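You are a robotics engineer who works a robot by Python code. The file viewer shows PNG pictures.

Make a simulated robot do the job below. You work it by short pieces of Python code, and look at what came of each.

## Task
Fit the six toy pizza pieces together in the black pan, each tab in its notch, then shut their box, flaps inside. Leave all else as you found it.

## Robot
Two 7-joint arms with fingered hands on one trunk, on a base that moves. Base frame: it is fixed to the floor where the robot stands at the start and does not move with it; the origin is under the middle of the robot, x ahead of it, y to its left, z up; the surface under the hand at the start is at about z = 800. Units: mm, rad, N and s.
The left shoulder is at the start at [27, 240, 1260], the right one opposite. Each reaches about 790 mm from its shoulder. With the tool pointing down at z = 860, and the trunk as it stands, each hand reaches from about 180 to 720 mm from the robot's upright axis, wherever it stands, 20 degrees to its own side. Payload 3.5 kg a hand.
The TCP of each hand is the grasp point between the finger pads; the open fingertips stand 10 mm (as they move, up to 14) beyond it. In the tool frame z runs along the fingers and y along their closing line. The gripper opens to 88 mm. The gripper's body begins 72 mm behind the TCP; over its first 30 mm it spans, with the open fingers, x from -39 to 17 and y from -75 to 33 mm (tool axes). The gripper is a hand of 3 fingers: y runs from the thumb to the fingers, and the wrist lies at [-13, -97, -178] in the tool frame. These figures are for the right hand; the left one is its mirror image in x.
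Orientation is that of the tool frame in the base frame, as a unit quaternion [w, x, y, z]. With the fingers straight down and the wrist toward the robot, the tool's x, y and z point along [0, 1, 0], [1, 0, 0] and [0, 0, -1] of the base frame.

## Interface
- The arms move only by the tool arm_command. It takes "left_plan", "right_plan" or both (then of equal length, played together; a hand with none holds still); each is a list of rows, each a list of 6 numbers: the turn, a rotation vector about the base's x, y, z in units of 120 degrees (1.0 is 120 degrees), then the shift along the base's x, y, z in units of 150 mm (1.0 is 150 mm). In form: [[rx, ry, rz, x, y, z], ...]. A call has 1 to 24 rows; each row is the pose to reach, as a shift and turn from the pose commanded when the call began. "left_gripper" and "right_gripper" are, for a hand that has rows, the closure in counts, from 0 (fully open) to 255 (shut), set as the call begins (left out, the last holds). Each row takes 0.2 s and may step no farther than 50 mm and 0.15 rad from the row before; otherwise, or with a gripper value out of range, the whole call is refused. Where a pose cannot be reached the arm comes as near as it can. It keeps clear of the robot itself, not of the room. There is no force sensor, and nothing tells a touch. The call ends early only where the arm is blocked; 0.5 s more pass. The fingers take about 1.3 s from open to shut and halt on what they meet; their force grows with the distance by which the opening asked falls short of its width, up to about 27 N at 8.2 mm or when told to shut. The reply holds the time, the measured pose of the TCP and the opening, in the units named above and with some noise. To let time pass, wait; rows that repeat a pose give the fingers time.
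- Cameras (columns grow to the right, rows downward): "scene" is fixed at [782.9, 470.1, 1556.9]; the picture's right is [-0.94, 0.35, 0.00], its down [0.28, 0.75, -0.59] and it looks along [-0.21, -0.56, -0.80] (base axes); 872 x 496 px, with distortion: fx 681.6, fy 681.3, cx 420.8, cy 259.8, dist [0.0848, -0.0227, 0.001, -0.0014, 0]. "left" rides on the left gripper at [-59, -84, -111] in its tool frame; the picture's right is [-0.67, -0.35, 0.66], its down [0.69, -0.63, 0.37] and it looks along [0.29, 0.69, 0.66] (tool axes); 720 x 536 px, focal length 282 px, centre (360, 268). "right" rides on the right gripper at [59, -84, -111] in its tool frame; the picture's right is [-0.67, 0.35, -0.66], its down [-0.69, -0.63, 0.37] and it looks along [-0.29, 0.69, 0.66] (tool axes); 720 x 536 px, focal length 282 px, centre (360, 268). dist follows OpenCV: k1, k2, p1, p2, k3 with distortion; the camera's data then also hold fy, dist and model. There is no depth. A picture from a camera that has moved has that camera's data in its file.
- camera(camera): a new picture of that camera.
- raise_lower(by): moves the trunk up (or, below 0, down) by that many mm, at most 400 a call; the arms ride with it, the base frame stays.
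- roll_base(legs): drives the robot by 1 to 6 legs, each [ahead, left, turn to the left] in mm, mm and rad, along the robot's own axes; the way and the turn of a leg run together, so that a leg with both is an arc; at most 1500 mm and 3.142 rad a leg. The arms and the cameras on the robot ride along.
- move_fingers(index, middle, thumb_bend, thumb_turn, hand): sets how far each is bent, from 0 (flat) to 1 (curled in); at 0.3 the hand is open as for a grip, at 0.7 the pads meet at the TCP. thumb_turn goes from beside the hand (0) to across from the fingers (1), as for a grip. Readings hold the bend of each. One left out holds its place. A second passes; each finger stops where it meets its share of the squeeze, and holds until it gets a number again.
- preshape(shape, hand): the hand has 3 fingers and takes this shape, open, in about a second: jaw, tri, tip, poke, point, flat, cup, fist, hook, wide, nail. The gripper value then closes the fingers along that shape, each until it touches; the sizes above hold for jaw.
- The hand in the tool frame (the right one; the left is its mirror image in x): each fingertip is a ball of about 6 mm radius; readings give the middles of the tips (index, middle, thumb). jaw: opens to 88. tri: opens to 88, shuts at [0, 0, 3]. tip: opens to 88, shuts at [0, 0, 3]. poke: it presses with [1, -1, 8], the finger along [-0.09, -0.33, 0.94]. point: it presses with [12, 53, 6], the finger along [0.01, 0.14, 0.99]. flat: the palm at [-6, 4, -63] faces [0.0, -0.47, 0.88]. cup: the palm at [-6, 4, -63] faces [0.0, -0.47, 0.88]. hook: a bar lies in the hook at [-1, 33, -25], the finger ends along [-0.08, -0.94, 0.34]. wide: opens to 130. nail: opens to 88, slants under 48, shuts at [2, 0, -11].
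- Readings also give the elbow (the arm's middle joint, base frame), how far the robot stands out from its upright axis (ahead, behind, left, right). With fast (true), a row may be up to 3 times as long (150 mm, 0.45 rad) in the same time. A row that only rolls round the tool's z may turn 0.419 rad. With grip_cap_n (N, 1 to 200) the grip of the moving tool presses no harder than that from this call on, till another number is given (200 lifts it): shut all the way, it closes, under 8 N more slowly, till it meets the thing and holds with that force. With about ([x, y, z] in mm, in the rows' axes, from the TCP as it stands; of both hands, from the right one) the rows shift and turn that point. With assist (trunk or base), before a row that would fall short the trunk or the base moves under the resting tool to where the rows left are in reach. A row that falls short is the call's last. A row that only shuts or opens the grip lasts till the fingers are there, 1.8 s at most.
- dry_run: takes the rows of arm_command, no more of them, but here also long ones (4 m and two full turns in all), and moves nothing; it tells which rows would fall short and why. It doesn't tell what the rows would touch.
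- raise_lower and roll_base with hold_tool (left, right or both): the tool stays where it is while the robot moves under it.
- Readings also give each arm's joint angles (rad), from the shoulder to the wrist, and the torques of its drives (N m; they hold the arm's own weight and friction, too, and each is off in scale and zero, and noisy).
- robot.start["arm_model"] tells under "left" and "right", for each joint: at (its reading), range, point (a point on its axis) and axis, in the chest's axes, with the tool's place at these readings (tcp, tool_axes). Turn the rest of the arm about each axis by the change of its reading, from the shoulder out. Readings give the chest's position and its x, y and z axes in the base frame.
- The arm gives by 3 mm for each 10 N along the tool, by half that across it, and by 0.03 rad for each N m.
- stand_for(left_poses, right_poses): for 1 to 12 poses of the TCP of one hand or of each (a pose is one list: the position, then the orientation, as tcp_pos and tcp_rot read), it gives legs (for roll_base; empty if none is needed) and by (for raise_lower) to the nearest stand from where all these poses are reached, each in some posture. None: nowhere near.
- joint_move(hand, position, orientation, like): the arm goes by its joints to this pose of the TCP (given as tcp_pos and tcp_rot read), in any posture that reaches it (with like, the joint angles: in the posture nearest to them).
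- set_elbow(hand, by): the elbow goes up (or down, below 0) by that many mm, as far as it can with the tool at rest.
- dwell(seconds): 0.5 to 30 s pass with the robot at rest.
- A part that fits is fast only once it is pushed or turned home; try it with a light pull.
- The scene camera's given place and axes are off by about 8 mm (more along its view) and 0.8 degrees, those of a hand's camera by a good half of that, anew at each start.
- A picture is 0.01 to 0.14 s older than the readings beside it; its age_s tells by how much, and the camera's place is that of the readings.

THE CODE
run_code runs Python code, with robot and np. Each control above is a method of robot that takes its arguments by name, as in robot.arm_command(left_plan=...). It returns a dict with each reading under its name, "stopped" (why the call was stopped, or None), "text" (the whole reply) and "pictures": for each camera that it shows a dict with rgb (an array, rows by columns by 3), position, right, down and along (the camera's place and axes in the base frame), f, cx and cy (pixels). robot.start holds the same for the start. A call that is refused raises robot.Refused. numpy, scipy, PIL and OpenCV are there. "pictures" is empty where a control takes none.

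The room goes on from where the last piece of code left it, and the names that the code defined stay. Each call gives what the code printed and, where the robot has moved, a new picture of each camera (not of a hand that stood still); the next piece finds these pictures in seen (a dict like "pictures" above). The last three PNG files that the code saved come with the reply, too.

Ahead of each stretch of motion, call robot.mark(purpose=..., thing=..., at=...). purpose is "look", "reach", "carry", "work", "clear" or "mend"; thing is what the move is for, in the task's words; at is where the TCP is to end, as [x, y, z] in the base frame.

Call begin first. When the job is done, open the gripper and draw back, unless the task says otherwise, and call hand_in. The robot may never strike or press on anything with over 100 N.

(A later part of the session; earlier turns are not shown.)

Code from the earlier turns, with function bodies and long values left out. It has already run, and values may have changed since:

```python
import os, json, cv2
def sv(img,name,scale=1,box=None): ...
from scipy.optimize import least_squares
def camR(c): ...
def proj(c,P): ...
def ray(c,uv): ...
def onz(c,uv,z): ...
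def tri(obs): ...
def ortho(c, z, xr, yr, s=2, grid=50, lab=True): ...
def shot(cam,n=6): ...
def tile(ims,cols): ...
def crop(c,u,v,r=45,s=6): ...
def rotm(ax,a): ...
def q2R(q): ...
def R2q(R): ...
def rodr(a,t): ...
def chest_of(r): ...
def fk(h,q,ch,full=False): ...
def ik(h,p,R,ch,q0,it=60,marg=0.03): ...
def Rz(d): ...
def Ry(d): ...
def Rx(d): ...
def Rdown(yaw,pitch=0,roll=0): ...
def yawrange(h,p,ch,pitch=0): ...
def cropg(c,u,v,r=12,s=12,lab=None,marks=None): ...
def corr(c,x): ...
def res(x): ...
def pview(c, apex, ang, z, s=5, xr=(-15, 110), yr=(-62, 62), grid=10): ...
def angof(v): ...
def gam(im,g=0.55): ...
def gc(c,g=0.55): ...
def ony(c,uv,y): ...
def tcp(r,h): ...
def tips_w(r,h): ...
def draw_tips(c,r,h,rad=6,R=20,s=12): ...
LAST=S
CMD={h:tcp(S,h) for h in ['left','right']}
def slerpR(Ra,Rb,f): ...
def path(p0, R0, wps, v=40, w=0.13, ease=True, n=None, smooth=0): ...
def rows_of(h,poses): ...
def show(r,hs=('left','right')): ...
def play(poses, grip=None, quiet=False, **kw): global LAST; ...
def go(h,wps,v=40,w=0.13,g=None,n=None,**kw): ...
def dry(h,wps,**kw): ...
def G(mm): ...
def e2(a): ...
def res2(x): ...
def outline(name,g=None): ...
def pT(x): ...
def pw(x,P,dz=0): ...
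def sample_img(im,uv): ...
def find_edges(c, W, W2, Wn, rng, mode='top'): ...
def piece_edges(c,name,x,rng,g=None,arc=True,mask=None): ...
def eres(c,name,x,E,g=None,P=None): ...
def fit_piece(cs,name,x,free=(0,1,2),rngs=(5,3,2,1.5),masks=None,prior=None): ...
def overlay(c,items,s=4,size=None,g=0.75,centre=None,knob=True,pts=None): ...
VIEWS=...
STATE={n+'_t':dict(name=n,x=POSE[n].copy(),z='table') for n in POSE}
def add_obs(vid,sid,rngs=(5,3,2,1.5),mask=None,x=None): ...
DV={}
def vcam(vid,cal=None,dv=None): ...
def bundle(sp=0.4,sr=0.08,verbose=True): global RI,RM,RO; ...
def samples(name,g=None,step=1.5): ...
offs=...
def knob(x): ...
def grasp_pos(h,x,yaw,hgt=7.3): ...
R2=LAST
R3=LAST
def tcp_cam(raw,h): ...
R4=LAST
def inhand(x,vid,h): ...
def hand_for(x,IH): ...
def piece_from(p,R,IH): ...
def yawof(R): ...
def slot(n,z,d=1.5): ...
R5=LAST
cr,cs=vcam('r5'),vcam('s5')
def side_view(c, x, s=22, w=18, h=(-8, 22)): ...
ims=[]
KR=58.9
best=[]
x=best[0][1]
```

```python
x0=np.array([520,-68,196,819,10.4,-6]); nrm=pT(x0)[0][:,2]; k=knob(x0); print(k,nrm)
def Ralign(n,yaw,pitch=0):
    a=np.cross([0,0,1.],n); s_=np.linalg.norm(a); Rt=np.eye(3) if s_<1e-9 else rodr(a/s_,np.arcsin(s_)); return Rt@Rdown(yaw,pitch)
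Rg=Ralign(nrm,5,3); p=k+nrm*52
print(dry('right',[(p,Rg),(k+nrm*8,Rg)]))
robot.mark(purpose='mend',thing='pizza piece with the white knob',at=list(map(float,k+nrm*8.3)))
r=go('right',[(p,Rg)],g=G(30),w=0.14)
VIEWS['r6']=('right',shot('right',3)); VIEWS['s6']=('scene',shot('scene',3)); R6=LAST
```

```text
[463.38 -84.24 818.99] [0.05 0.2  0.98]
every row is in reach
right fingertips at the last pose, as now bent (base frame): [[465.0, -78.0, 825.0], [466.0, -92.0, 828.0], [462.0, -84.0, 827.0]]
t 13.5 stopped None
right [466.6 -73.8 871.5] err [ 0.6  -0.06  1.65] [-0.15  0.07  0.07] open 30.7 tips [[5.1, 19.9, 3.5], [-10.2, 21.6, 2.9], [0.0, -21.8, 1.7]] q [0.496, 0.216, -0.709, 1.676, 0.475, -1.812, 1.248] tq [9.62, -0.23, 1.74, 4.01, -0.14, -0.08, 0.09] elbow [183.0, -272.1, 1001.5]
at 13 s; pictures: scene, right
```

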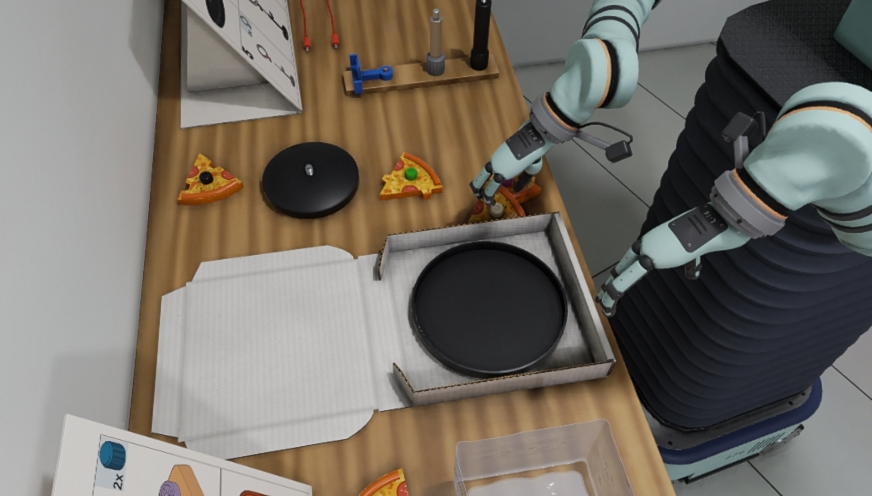

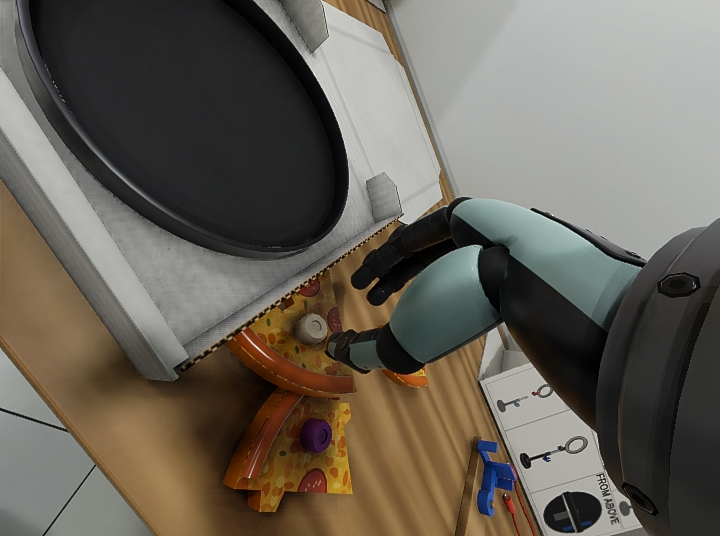

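```python
c6,c5,s6=vcam('r6'),vcam('r5'),vcam('s6')
print('purple',fit_piece([c6],'purple',STATE['purple_t']['x'],rngs=(3,2,1.5)))
# hand-picked points: ring centre on the knob top, apex
ims=[cropg(c6,314,327,24,12),cropg(c5,202,505,24,12),cropg(s6,497,208,12,24),cropg(c6,328,272,12,24),cropg(c6,352,378,24,12),cropg(c5,302,457,12,24)]
sv(tile(ims,3),'b.png')
best=[]
for a in (193,196,199):
  for t in (8,12,15):
    for ap in [(521,-68),(520,-71)]:
        x,i=fit_piece([c6,c5,s6],'white',[ap[0],ap[1],a,813+29.4*np.sin(np.radians(t)),t*.866,-t*.5],free=range(6),rngs=(6,4,3,2,1.5),prior=[2,2,2,1,1,1]); best.append((i['inl'],x,i))
best.sort(key=lambda a:-a[0])
for b in best[:4]: print(b)
x=best[0][1]; xw=x; print(knob(x),pT(x)[0][:,2]); print(pw(x,outline('white'))[[0,5,17]])
sv(tile([overlay(c,[('white',x)],600,g=0.55) for c in (c6,c5,s6)],3),'a.png')
```

```text
purple (array([ 420.14, -193.03,   83.03,  812.96]), {'n': 73, 'inl': 72, 'med': 0.12, 'sd': array([0.06, 0.06, 0.07])})
(79, array([524.05, -69.15, 195.05, 820.07,  14.57,  -8.65]), {'n': 98, 'inl': 79, 'med': 0.16, 'sd': array([0.14, 0.09, 0.09, 0.28, 0.49, 0.39])})
(77, array([524.09, -69.14, 195.05, 820.04,  14.7 ,  -8.7 ]), {'n': 98, 'inl': 77, 'med': 0.16, 'sd': array([0.14, 0.1 , 0.09, 0.29, 0.52, 0.42])})
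(77, array([524.08, -69.16, 195.06, 819.99,  14.58,  -8.62]), {'n': 97, 'inl': 77, 'med': 0.15, 'sd': array([0.14, 0.08, 0.09, 0.24, 0.43, 0.29])})
(77, array([524.08, -69.16, 195.06, 819.99,  14.57,  -8.61]), {'n': 97, 'inl': 77, 'med': 0.14, 'sd': array([0.14, 0.08, 0.09, 0.24, 0.43, 0.29])})
[467.17 -84.44 820.06] [0.08 0.28 0.96]
[[ 523.7   -70.41  811.3 ]
 [ 434.34  -46.49  811.62]
 [ 459.29 -132.5   834.8 ]]
at 13 s; pictures: b.png, a.png
```

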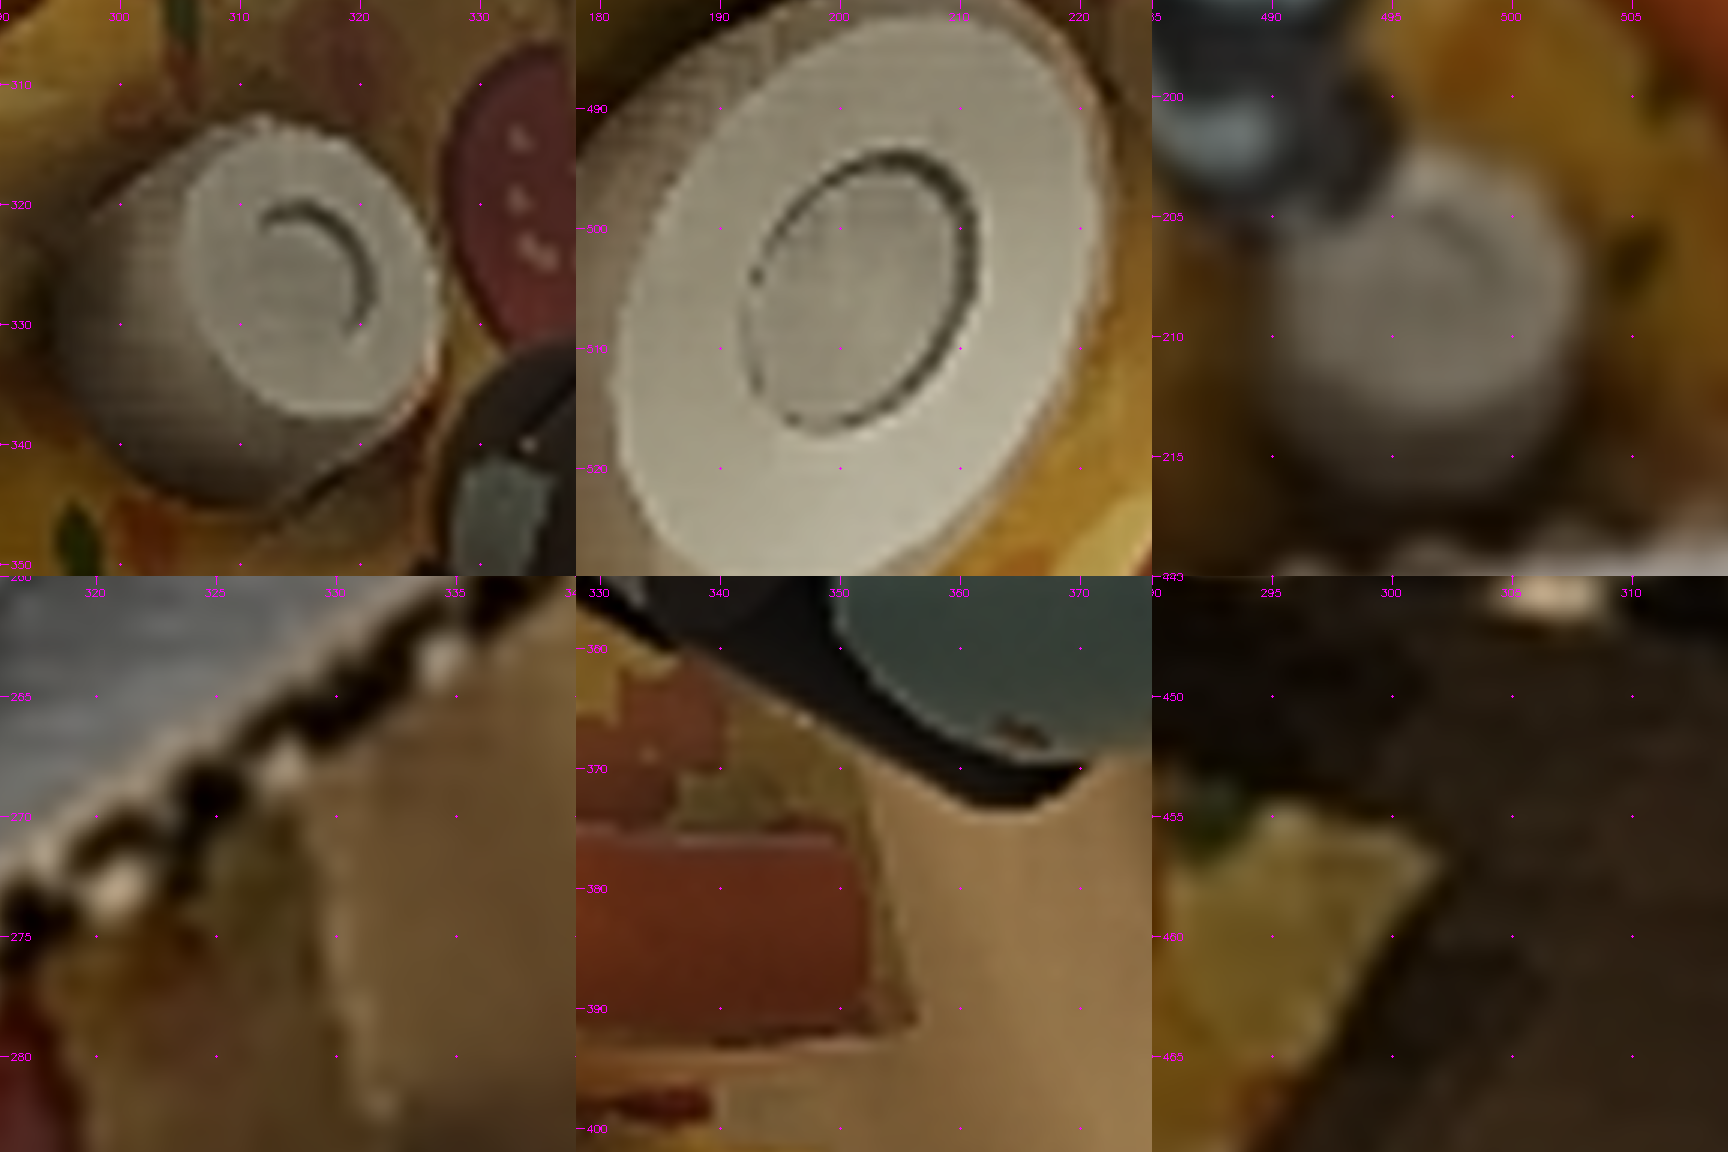

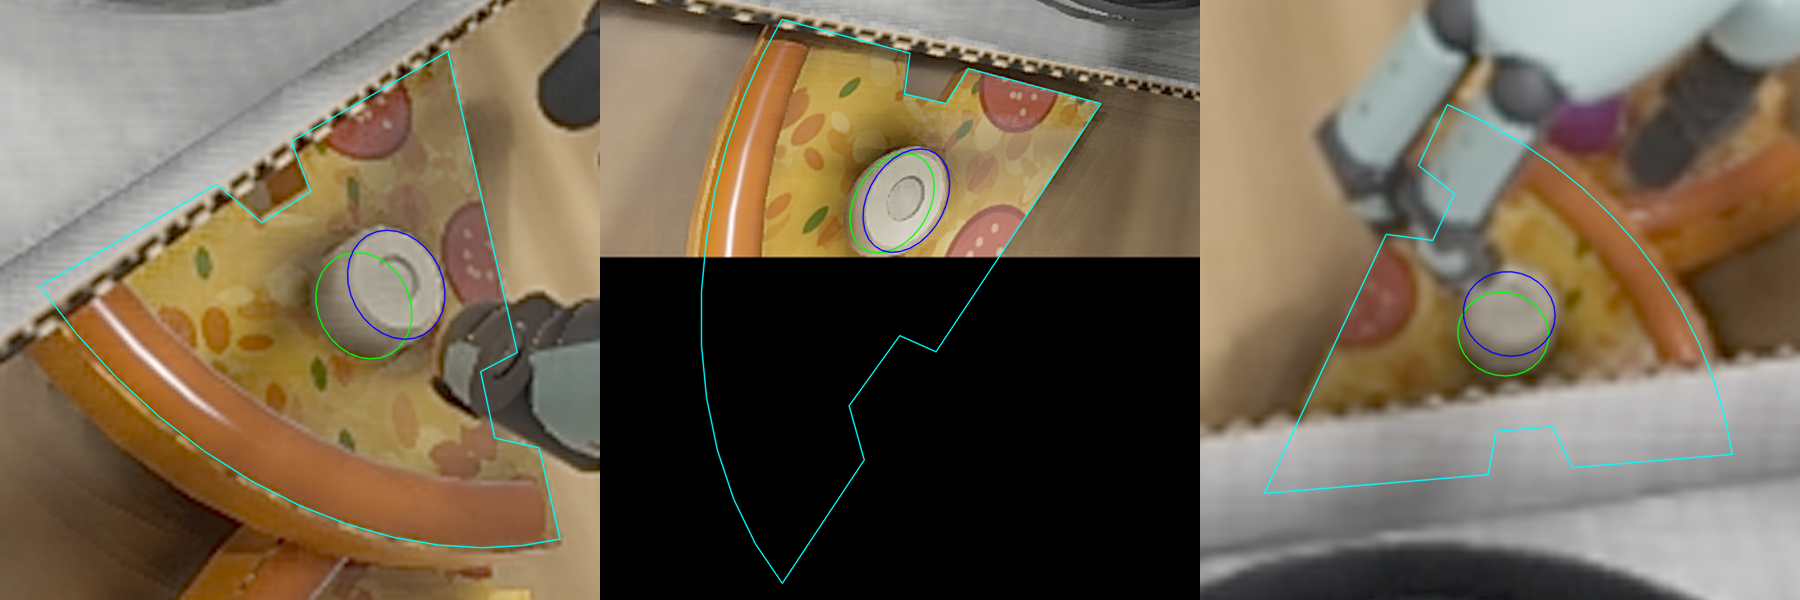

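```python
x,i=fit_piece([c6],'white',xw+[0,0,0,0.5,0,0],free=(0,1,2),rngs=(3,2,1.5),prior=[2,2,.2]); print(x,i); xw=x
print(tri([(c6,(316.3,326)),(c5,(201.7,505.3)),(s6,(496.8,208.3))]), pw(xw,np.array([[KR,0,10.]])))
def rel_cmd(h,vid,p):
    return np.asarray(p)+(CMD[h][0]-tcp_cam(VIEWS[vid][1],h)[0]-DV.get(vid,np.zeros(6))[:3])
nrm=pT(xw)[0][:,2]; Rg=Ralign(nrm,5,3); pg=knob(xw)+nrm*8.3+Rg[:,0]*1.3
c_=rel_cmd('right','r6',pg); print(pg,c_)
robot.mark(purpose='mend',thing='pizza piece with the white knob',at=list(map(float,pg)))
R0=CMD['right'][1]
r=play({'right':[(c_+nrm*z,slerpR(R0,Rg,f)) for z,f in ((30,.6),(14,1),(4,1),(0,1))]},{'right':G(26)})
VIEWS['r7']=('right',shot('right',3)); c=vcam('r7'); p,R=tcp_cam(VIEWS['r7'][1],'right')
x,i=fit_piece([c],'white',xw,free=(0,1,2),rngs=(3,2,1.5),prior=[2,2,.5]); print(x,i,'knob in tool',R.T@(knob(x)-p))
print('purple',fit_piece([c],'purple',STATE['purple_t']['x'],rngs=(4,3,2,1.5)))
sv(overlay(c,[('white',x)],900,g=0.55),'a.png')
```

```text
[523.94 -68.07 195.15 820.57  14.57  -8.65] {'n': 34, 'inl': 26, 'med': 0.09, 'sd': array([0.08, 0.17, 0.18])}
(array([467.34, -81.01, 831.09]), [array([0.2, 0.6]), array([ 0.9, -0.7]), array([0.1, 0.1])]) [[467.87 -80.65 830.12]]
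[467.61 -79.88 828.14] [468.32 -81.64 826.71]
t 14.5 stopped None
right [467.4 -80.5 831. ] err [-0.92  1.14  4.29] [-0.13  0.17  0.04] open 25.9 tips [[4.4, 19.0, 4.3], [-8.9, 18.8, 3.0], [0.3, -20.1, 1.3]] q [0.513, 0.204, -0.764, 1.52, 0.412, -1.73, 1.236] tq [9.01, 0.61, 1.66, 3.22, -0.07, -0.01, 0.04] elbow [185.3, -268.3, 1001.8]
[526.97 -68.49 195.16 820.57  14.57  -8.65] {'n': 2, 'inl': 2, 'med': 0.03, 'sd': array([0.99, 2.14, 0.5 ])} knob in tool [ 0.36  2.29 11.33]
purple (array([ 421.26, -197.72,   83.05,  812.96]), {'n': 71, 'inl': 55, 'med': 0.14, 'sd': array([0.06, 0.09, 0.08])})
at 15 s; pictures: scene, right, a.png
```

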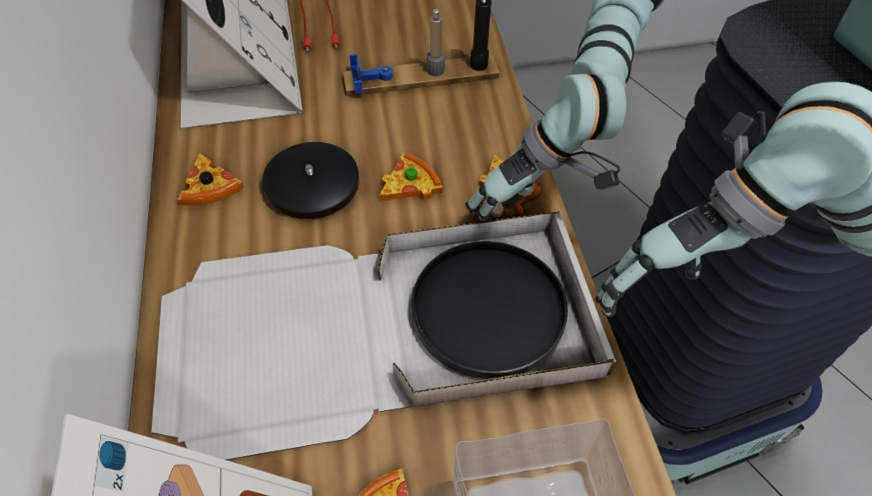

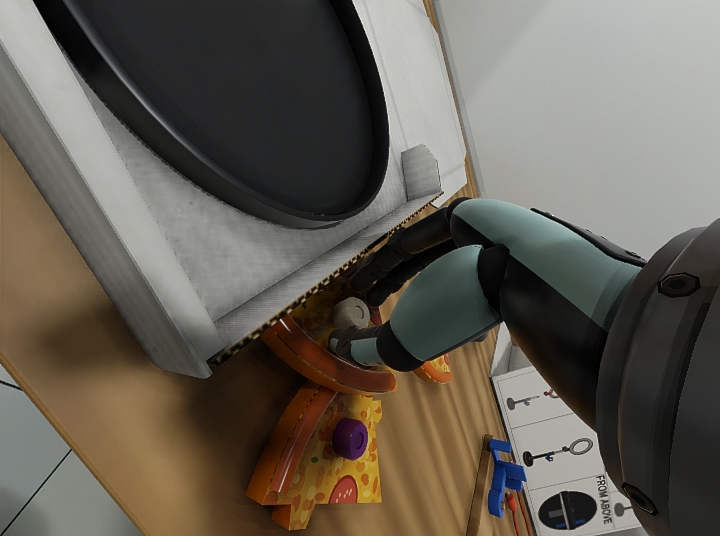

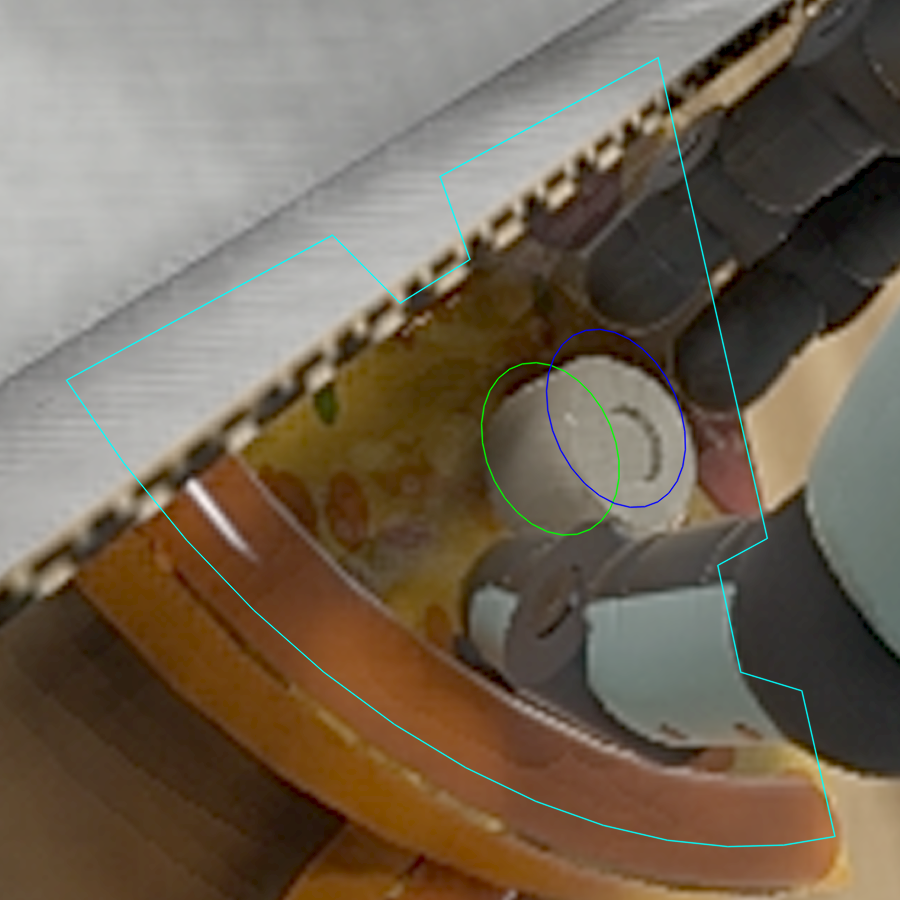

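```python
print('purple z free',fit_piece([c],'purple',STATE['purple_t']['x'],free=(0,1,2,3),rngs=(4,3,2,1.5)))
print('purple z free r6',fit_piece([c6],'purple',STATE['purple_t']['x'],free=(0,1,2,3),rngs=(4,3,2,1.5)))
print(tcp_cam(VIEWS['r7'][1],'right')[0],CMD['right'][0],fk('right',LAST['right_joint angles'],chest_of(LAST))[0])
print(tcp_cam(VIEWS['r6'][1],'right')[0],fk('right',R6['right_joint angles'],chest_of(R6))[0])
print(tcp_cam(VIEWS['r5'][1],'right')[0],fk('right',R5['right_joint angles'],chest_of(R5))[0])
sv(tile([cropg(gc(VIEWS[v][1],0.5),352,312,30,14) for v in ['r2','r7']],2),'a.png')
```

```text
purple z free (array([ 420.66, -195.21,   82.96,  814.47]), {'n': 73, 'inl': 73, 'med': 0.1, 'sd': array([0.08, 0.24, 0.06, 0.17])})
purple z free r6 (array([ 420.2 , -193.22,   83.04,  812.76]), {'n': 73, 'inl': 72, 'med': 0.13, 'sd': array([0.09, 0.22, 0.08, 0.22])})
[468.2  -81.28 831.66] [468.32 -81.64 826.71] [467.91 -81.07 831.57]
[465.28 -71.98 871.28] [465.3  -73.27 873.24]
[513.84   6.34 874.63] [514.21   3.93 875.8 ]
at 15 s; pictures: a.png
```

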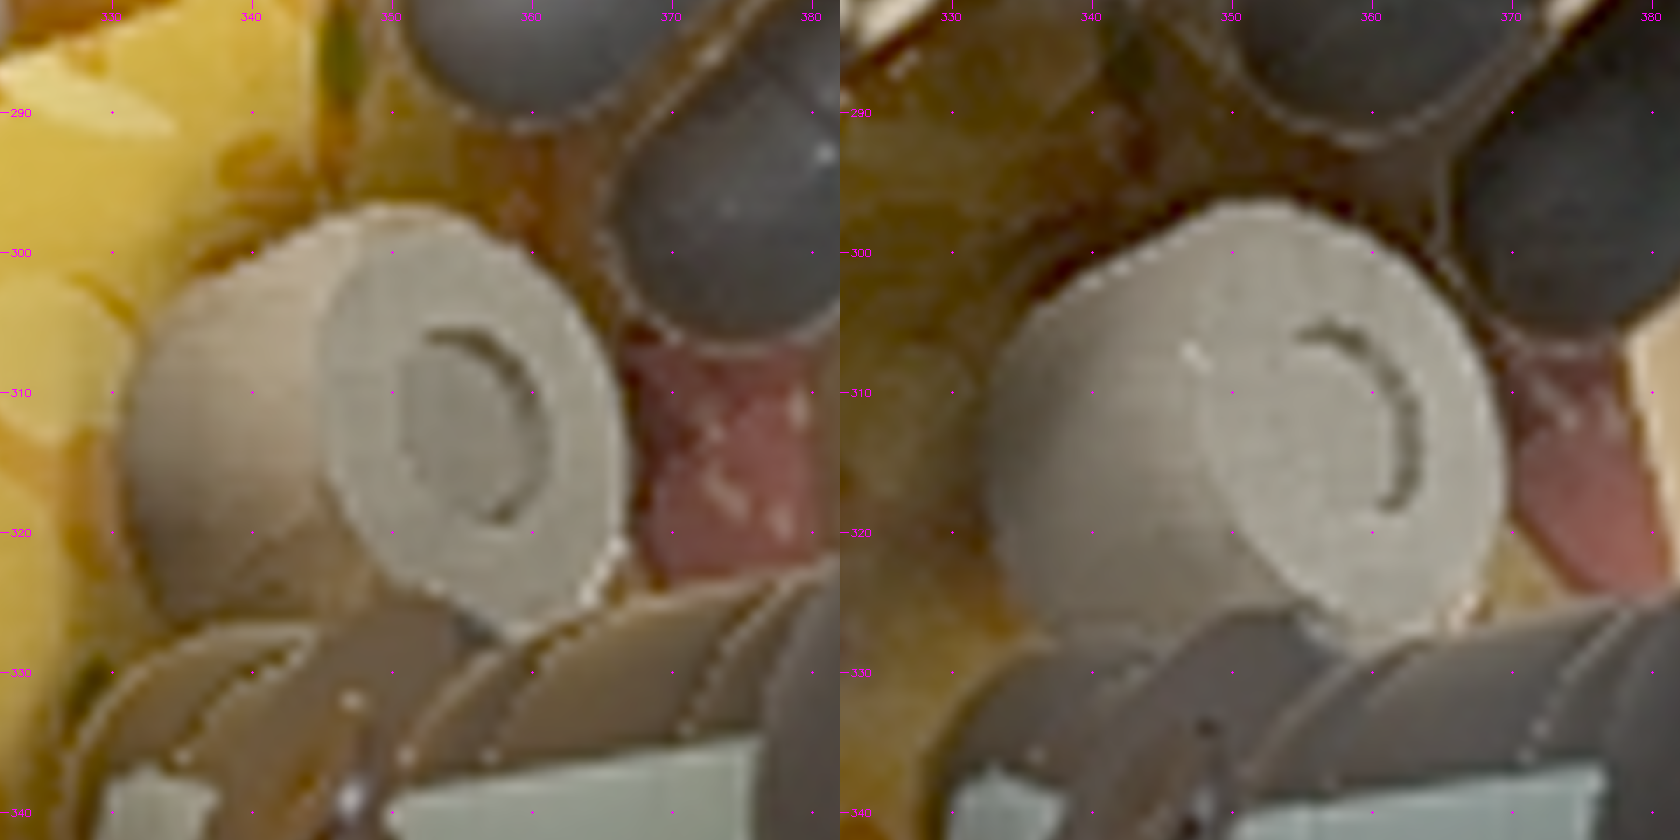

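```python
robot.mark(purpose='mend',thing='pizza piece with the white knob',at=list(map(float,pg)))
r=play({'right':[CMD['right']]},{'right':255},grip_cap_n=8)
VIEWS['r8']=('right',shot('right',3)); R8=LAST
print(tcp_cam(VIEWS['r8'][1],'right')[0],r['right_bend'])
sv(tile([cropg(gc(VIEWS[v][1],0.5),352,312,40,10) for v in ['r3','r8']],2),'a.png')
```

```text
t 15.6 stopped None
right [467.3 -80.4 830.6] err [-1.02  1.24  3.89] [-0.05  0.25  0.03] open 11.6 tips [[4.7, 9.8, 4.3], [-9.9, 10.2, 3.0], [-0.3, -14.7, 2.0]] q [0.513, 0.204, -0.764, 1.518, 0.412, -1.728, 1.234] tq [8.92, 1.0, 1.23, 3.73, -0.27, 0.0, 0.12] elbow [185.3, -268.3, 1001.8]
[468.12 -81.28 831.31] [0.66, 0.65, 0.63, 1.0]
at 16 s; pictures: scene, right, a.png
```

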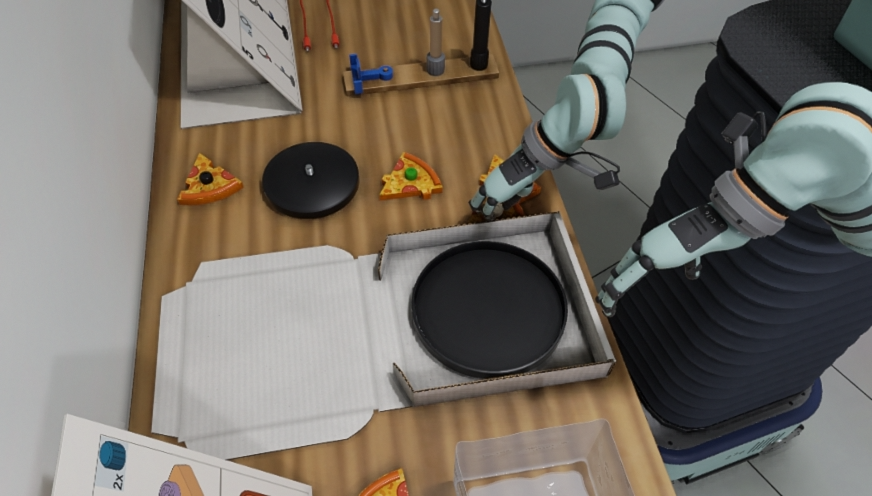

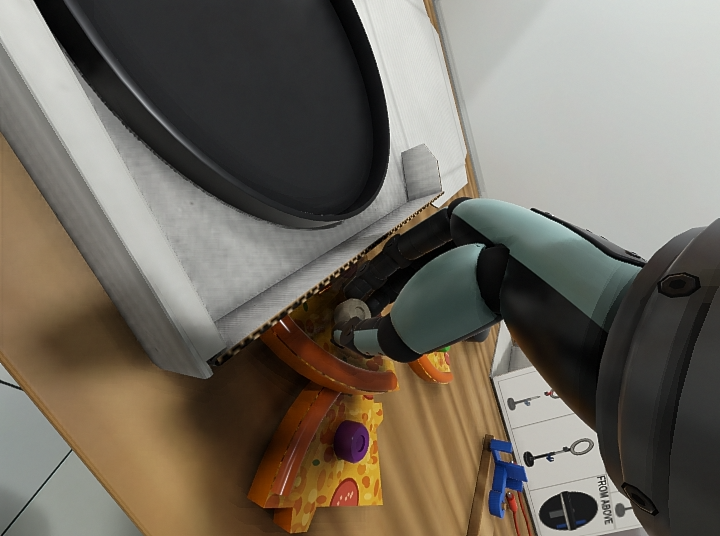

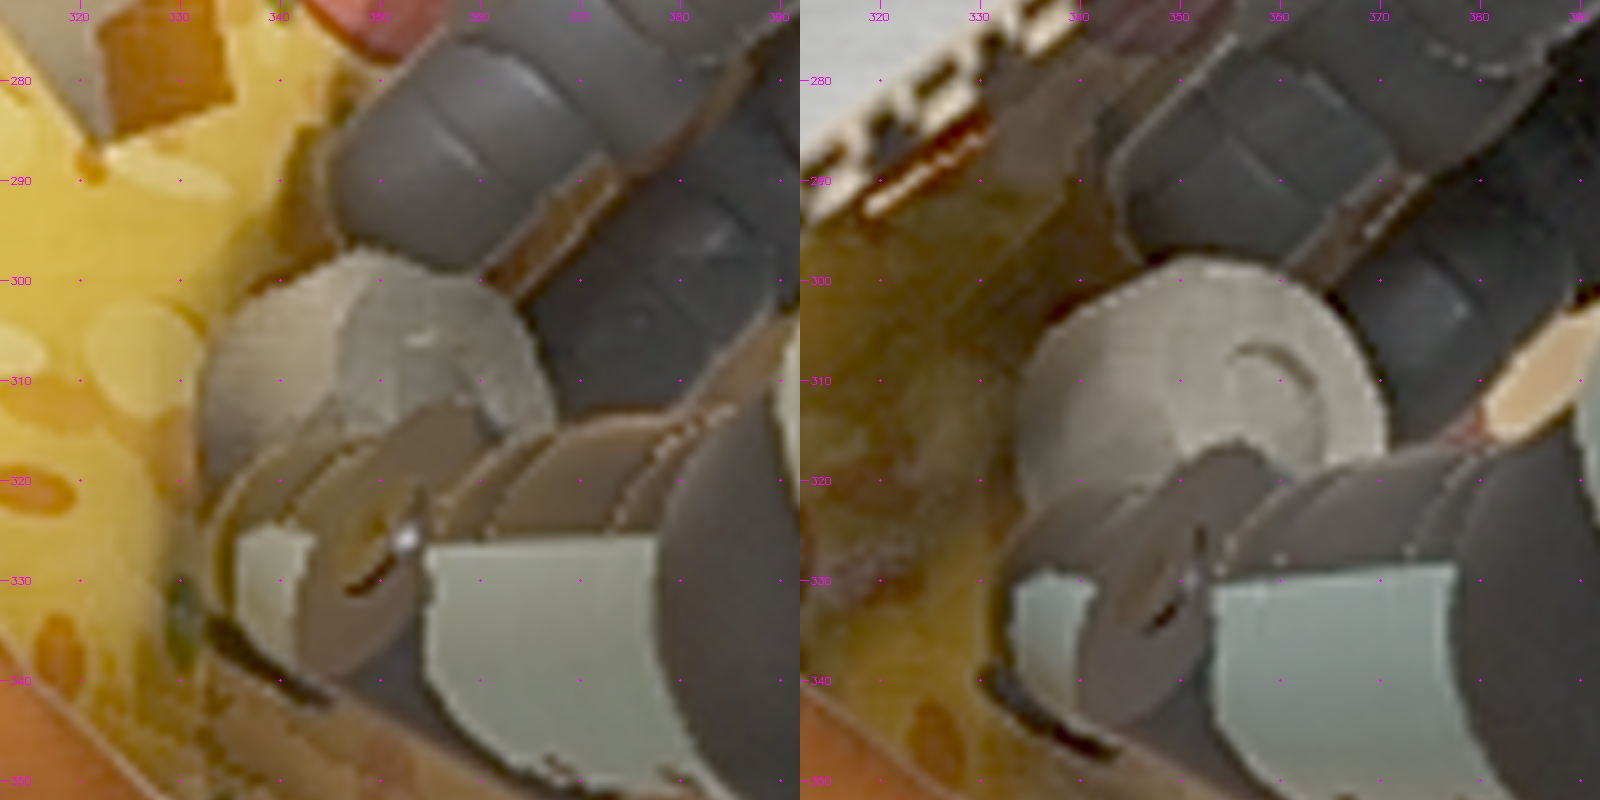

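```python
robot.mark(purpose='carry',thing='pizza piece with the white knob',at=[517.0,-1.0,830.0])
p,R=CMD['right']; Rl=Rdown(5,3)
ps=[(p+[0,dy,z],slerpR(R,Rl,f)) for dy,z,f in ((-0.5,6,0),(-2,14,.1),(-4,24,.35),(-5,34,.65),(-6,44,.9),(-6,50,1))]
r=play({'right':ps})
VIEWS['r9']=('right',shot('right',3)); VIEWS['s9']=('scene',shot('scene',3)); R9=LAST
print(tcp_cam(VIEWS['r9'][1],'right')[0],r['right_bend'])
sv(tile([cropg(gc(VIEWS[v][1],0.5),352,312,40,10) for v in ['r8','r9']],2),'a.png')
```

```text
t 17.2 stopped None
right [467.8 -88.2 878.3] err [-0.52 -0.56  1.59] [ 0.19 -0.07  0.11] open 11.7 tips [[4.7, 9.8, 4.3], [-9.0, 11.0, 2.7], [-0.1, -14.9, 2.2]] q [0.424, 0.339, -0.658, 1.791, 0.511, -1.58, 1.223] tq [8.95, 2.11, 1.7, 3.75, -0.24, 0.18, 0.12] elbow [164.8, -312.5, 999.9]
[468.   -87.85 879.43] [0.66, 0.66, 0.63, 1.0]
at 17 s; pictures: scene, right, a.png
```

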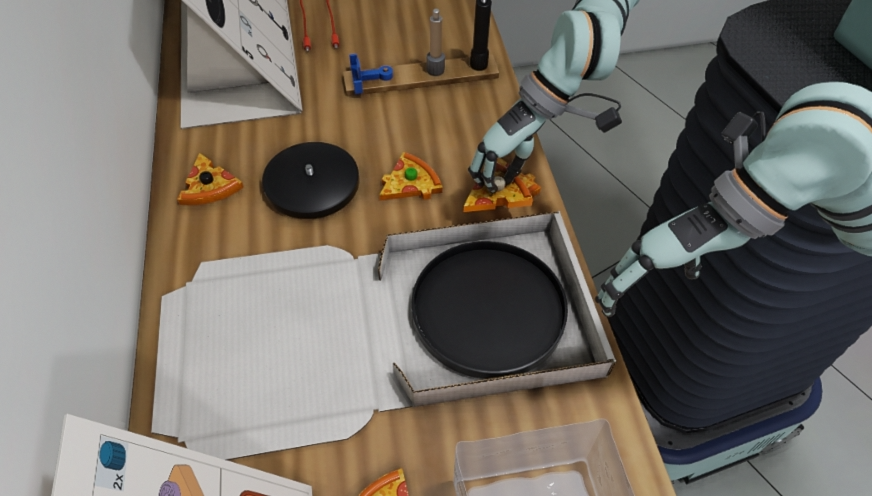

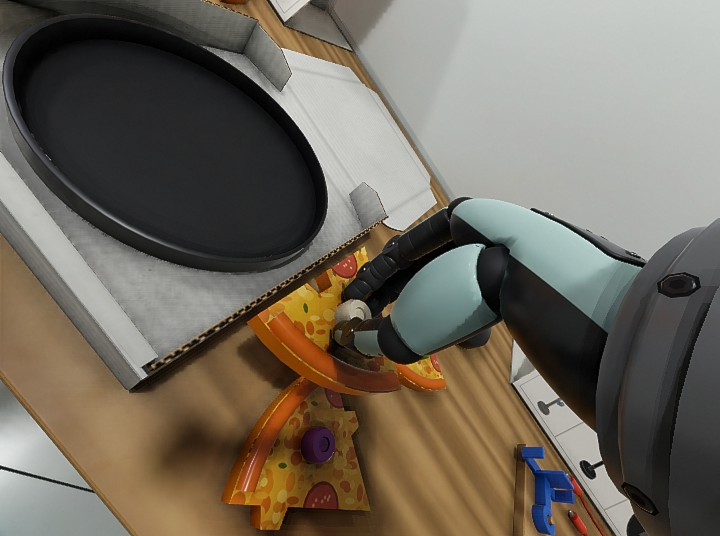

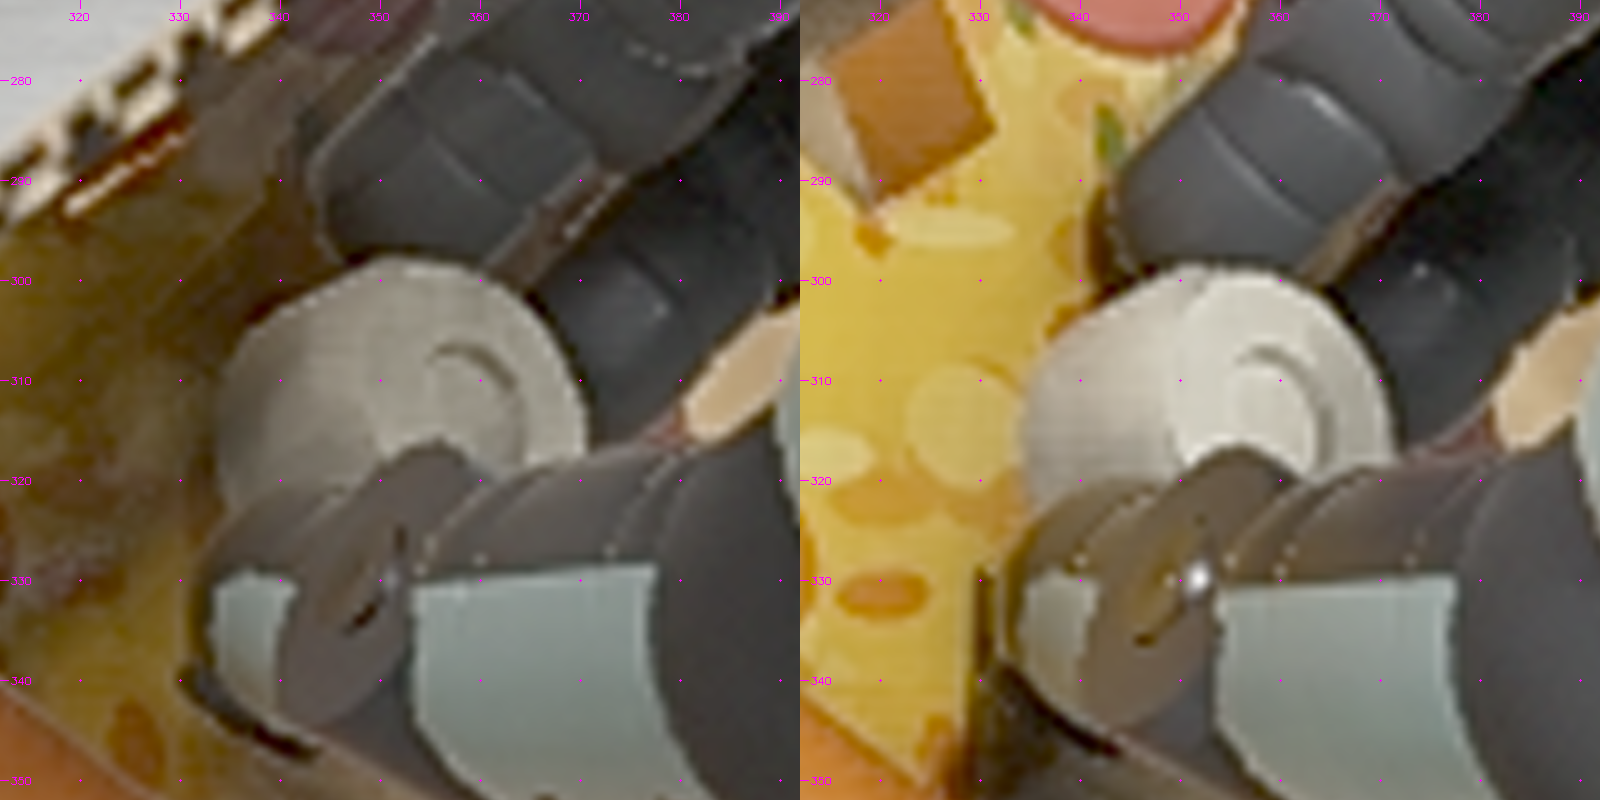

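```python
cr,cs=vcam('r9'),vcam('s9')
def fit_held(cs_,name,x0,prior=(3,3,5,1,4,4),tilts=(-3,0,3)):
    best=[]
    for tx in tilts:
        for ty in tilts:
            x,i=fit_piece(cs_,name,np.array(x0)+[0,0,0,0,tx,ty],free=range(6),rngs=(5,4,3,2,1.5),prior=prior); best.append((i['inl'],x,i))
    best.sort(key=lambda a:-a[0])
    for b in best[:2]: print(b[1],b[2])
    return best[0][1]
p9,Rr9=tcp_cam(VIEWS['r9'][1],'right')
k0=p9+Rr9@[-1.5,-1.5,9.5]
xh=fit_held([cr,cs],'white',np.r_[(k0-KR*e2(195))[:2],195,k0[2],0,0])
print('knob in tool',Rr9.T@(knob(xh)-p9))
i1=[overlay(cr,[('white',xh)],600,g=0.6),overlay(cs,[('white',xh)],600,g=0.6)]
PG=dict(Ro=100.0,zt=819.5,Ri=96.0,zf=806.5)
def circ(cen,R,z,a): return np.c_[cen[0]+R*np.cos(a),cen[1]+R*np.sin(a),np.zeros(len(a))+z]
def pan_edges(c,cen,g,rng,mask=None):
    a=np.radians(np.arange(0,360,2.)); out={}
    for key,R,z,mode in [('o',g['Ro'],g['zt'],'bright_out'),('i',g['Ri'],g['zf'],'dark_out')]:
        W=circ(cen,R,z,a); d=W-c['position']; d/=np.linalg.norm(d,axis=1)[:,None]; far=(d[:,0]*np.cos(a)+d[:,1]*np.sin(a))
        cg=dict(c); cg['rgb']=gam(c['rgb'],0.7) if key=='i' else c['rgb']
        e,n,b,ins,outs,ok=find_edges(cg,W,circ(cen,R,z,a+0.003),circ(cen,R+.3,z,a),rng,mode)
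        grey=(np.ptp(ins,axis=1)<18)&(np.ptp(outs,axis=1)<22)
        ok&=grey&((far>0.02)&(b>8)&(ins.mean(1)<75) if key=='o' else (far>0.08)&(b>1.5)&(ins.mean(1)<110))
        if mask is not None: ok&=~mask[np.clip(e[:,1].astype(int),0,mask.shape[0]-1),np.clip(e[:,0].astype(int),0,mask.shape[1]-1)]
        out[key]=(a[ok],e[ok],n[ok])
    return out
def pan_res(c,cen,g,E):
    return np.concatenate([((proj(c,circ(cen,g[R],g[z],E[k][0]))-E[k][1])*E[k][2]).sum(1) for k,R,z in [('o','Ro','zt'),('i','Ri','zf')]])
def fit_pan(c,cen,rngs=(6,4,2.5,2),mask=None):
    cen=np.array(cen[:2],float)
    for rng in rngs:
        E=pan_edges(c,cen,PG,rng,mask); s=least_squares(lambda y:pan_res(c,y,PG,E)/0.4,cen,loss='cauchy'); cen=s.x
    return cen,E,(len(s.fun),round(float(np.median(np.abs(s.fun))*0.4),2))
def pan_overlay(c,cen,s=2.5,E=None):
    a=np.linspace(0,2*np.pi,120); im=gam(cv2.resize(c['rgb'],None,fx=s,fy=s,interpolation=cv2.INTER_CUBIC),0.6).copy()
    for R,z,col in [(PG['Ro'],PG['zt'],(255,0,0)),(PG['Ri'],PG['zf'],(0,255,0))]:
        cv2.polylines(im,[np.round(((proj(c,circ(cen,R,z,a))+0.5)*s-0.5)*16).astype(np.int32)],False,col,1,cv2.LINE_AA,4)
    return im
pv=['r0','l0','s0','r5','r6','r7','r9','s9']; cc={v:vcam(v) for v in pv}
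cen=np.array([540,52.])
for it,rng in enumerate((6,4,3,2,2)):
    offs={v:np.zeros(3) for v in pv} if it==0 else offs
    def cv_(v,o): d=dict(cc[v]); d['position']=cc[v]['position']+o; return d
    Es={v:pan_edges(cv_(v,offs[v]),cen,PG,rng) for v in pv}
    def f(y):
        g=dict(Ro=y[2],zt=y[3],Ri=y[4],zf=y[5])
        return np.concatenate([pan_res(cv_(v,y[6+3*j:9+3*j]),y[:2],g,Es[v])/1.0 for j,v in enumerate(pv)]+[y[6:]/0.7])
    s=least_squares(f,np.r_[cen,PG['Ro'],PG['zt'],PG['Ri'],PG['zf'],np.concatenate([offs[v] for v in pv])],loss='soft_l1',f_scale=0.5)
    cen=s.x[:2]; PG.update(Ro=s.x[2],zt=s.x[3],Ri=s.x[4],zf=s.x[5]); offs={v:s.x[6+3*j:9+3*j] for j,v in enumerate(pv)}
print(cen,PG,offs,np.median(np.abs(s.fun)))
for v in pv: print(v,fit_pan(cc[v],cen)[::2])
sv(tile(i1,2),'a.png'); sv(pan_overlay(cv_('r9',offs['r9']),cen,4)[:1150,:1400],'b.png')
```

```text
[523.49 -72.81 197.03 866.19  -2.29   2.82] {'n': 94, 'inl': 89, 'med': 0.1, 'sd': array([0.11, 0.09, 0.09, 0.17, 0.33, 0.37])}
[523.46 -72.82 197.02 866.18  -2.23   2.89] {'n': 96, 'inl': 88, 'med': 0.11, 'sd': array([0.11, 0.1 , 0.09, 0.16, 0.32, 0.38])}
knob in tool [-2.13 -1.75 13.16]
[537.86  51.85] {'Ro': np.float64(99.26162872221917), 'zt': np.float64(821.2305126535017), 'Ri': np.float64(94.98864540955849), 'zf': np.float64(808.0336001282551)} {'r0': array([0.51, 0.46, 0.05]), 'l0': array([-0.21, -0.33, -0.26]), 's0': array([ 0.07,  0.15, -0.12]), 'r5': array([-1.74, -1.89,  1.59]), 'r6': array([ 1.02, -1.78,  0.04]), 'r7': array([ 0.12,  0.31, -1.28]), 'r9': array([-3.7 ,  0.16,  1.35]), 's9': array([ 0.08,  0.15, -0.12])} 0.11801349927132139
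r0 (array([537.28,  51.36]), (177, 0.08))
l0 (array([538.29,  52.05]), (228, 0.09))
s0 (array([537.72,  51.61]), (189, 0.07))
r5 (array([537.05,  53.04]), (158, 0.27))
r6 (array([536.75,  53.66]), (149, 0.11))
r7 (array([540.32,  51.08]), (118, 0.23))
r9 (array([539.2 ,  51.41]), (204, 0.17))
s9 (array([537.71,  51.61]), (189, 0.08))
at 17 s; pictures: a.png, b.png
```

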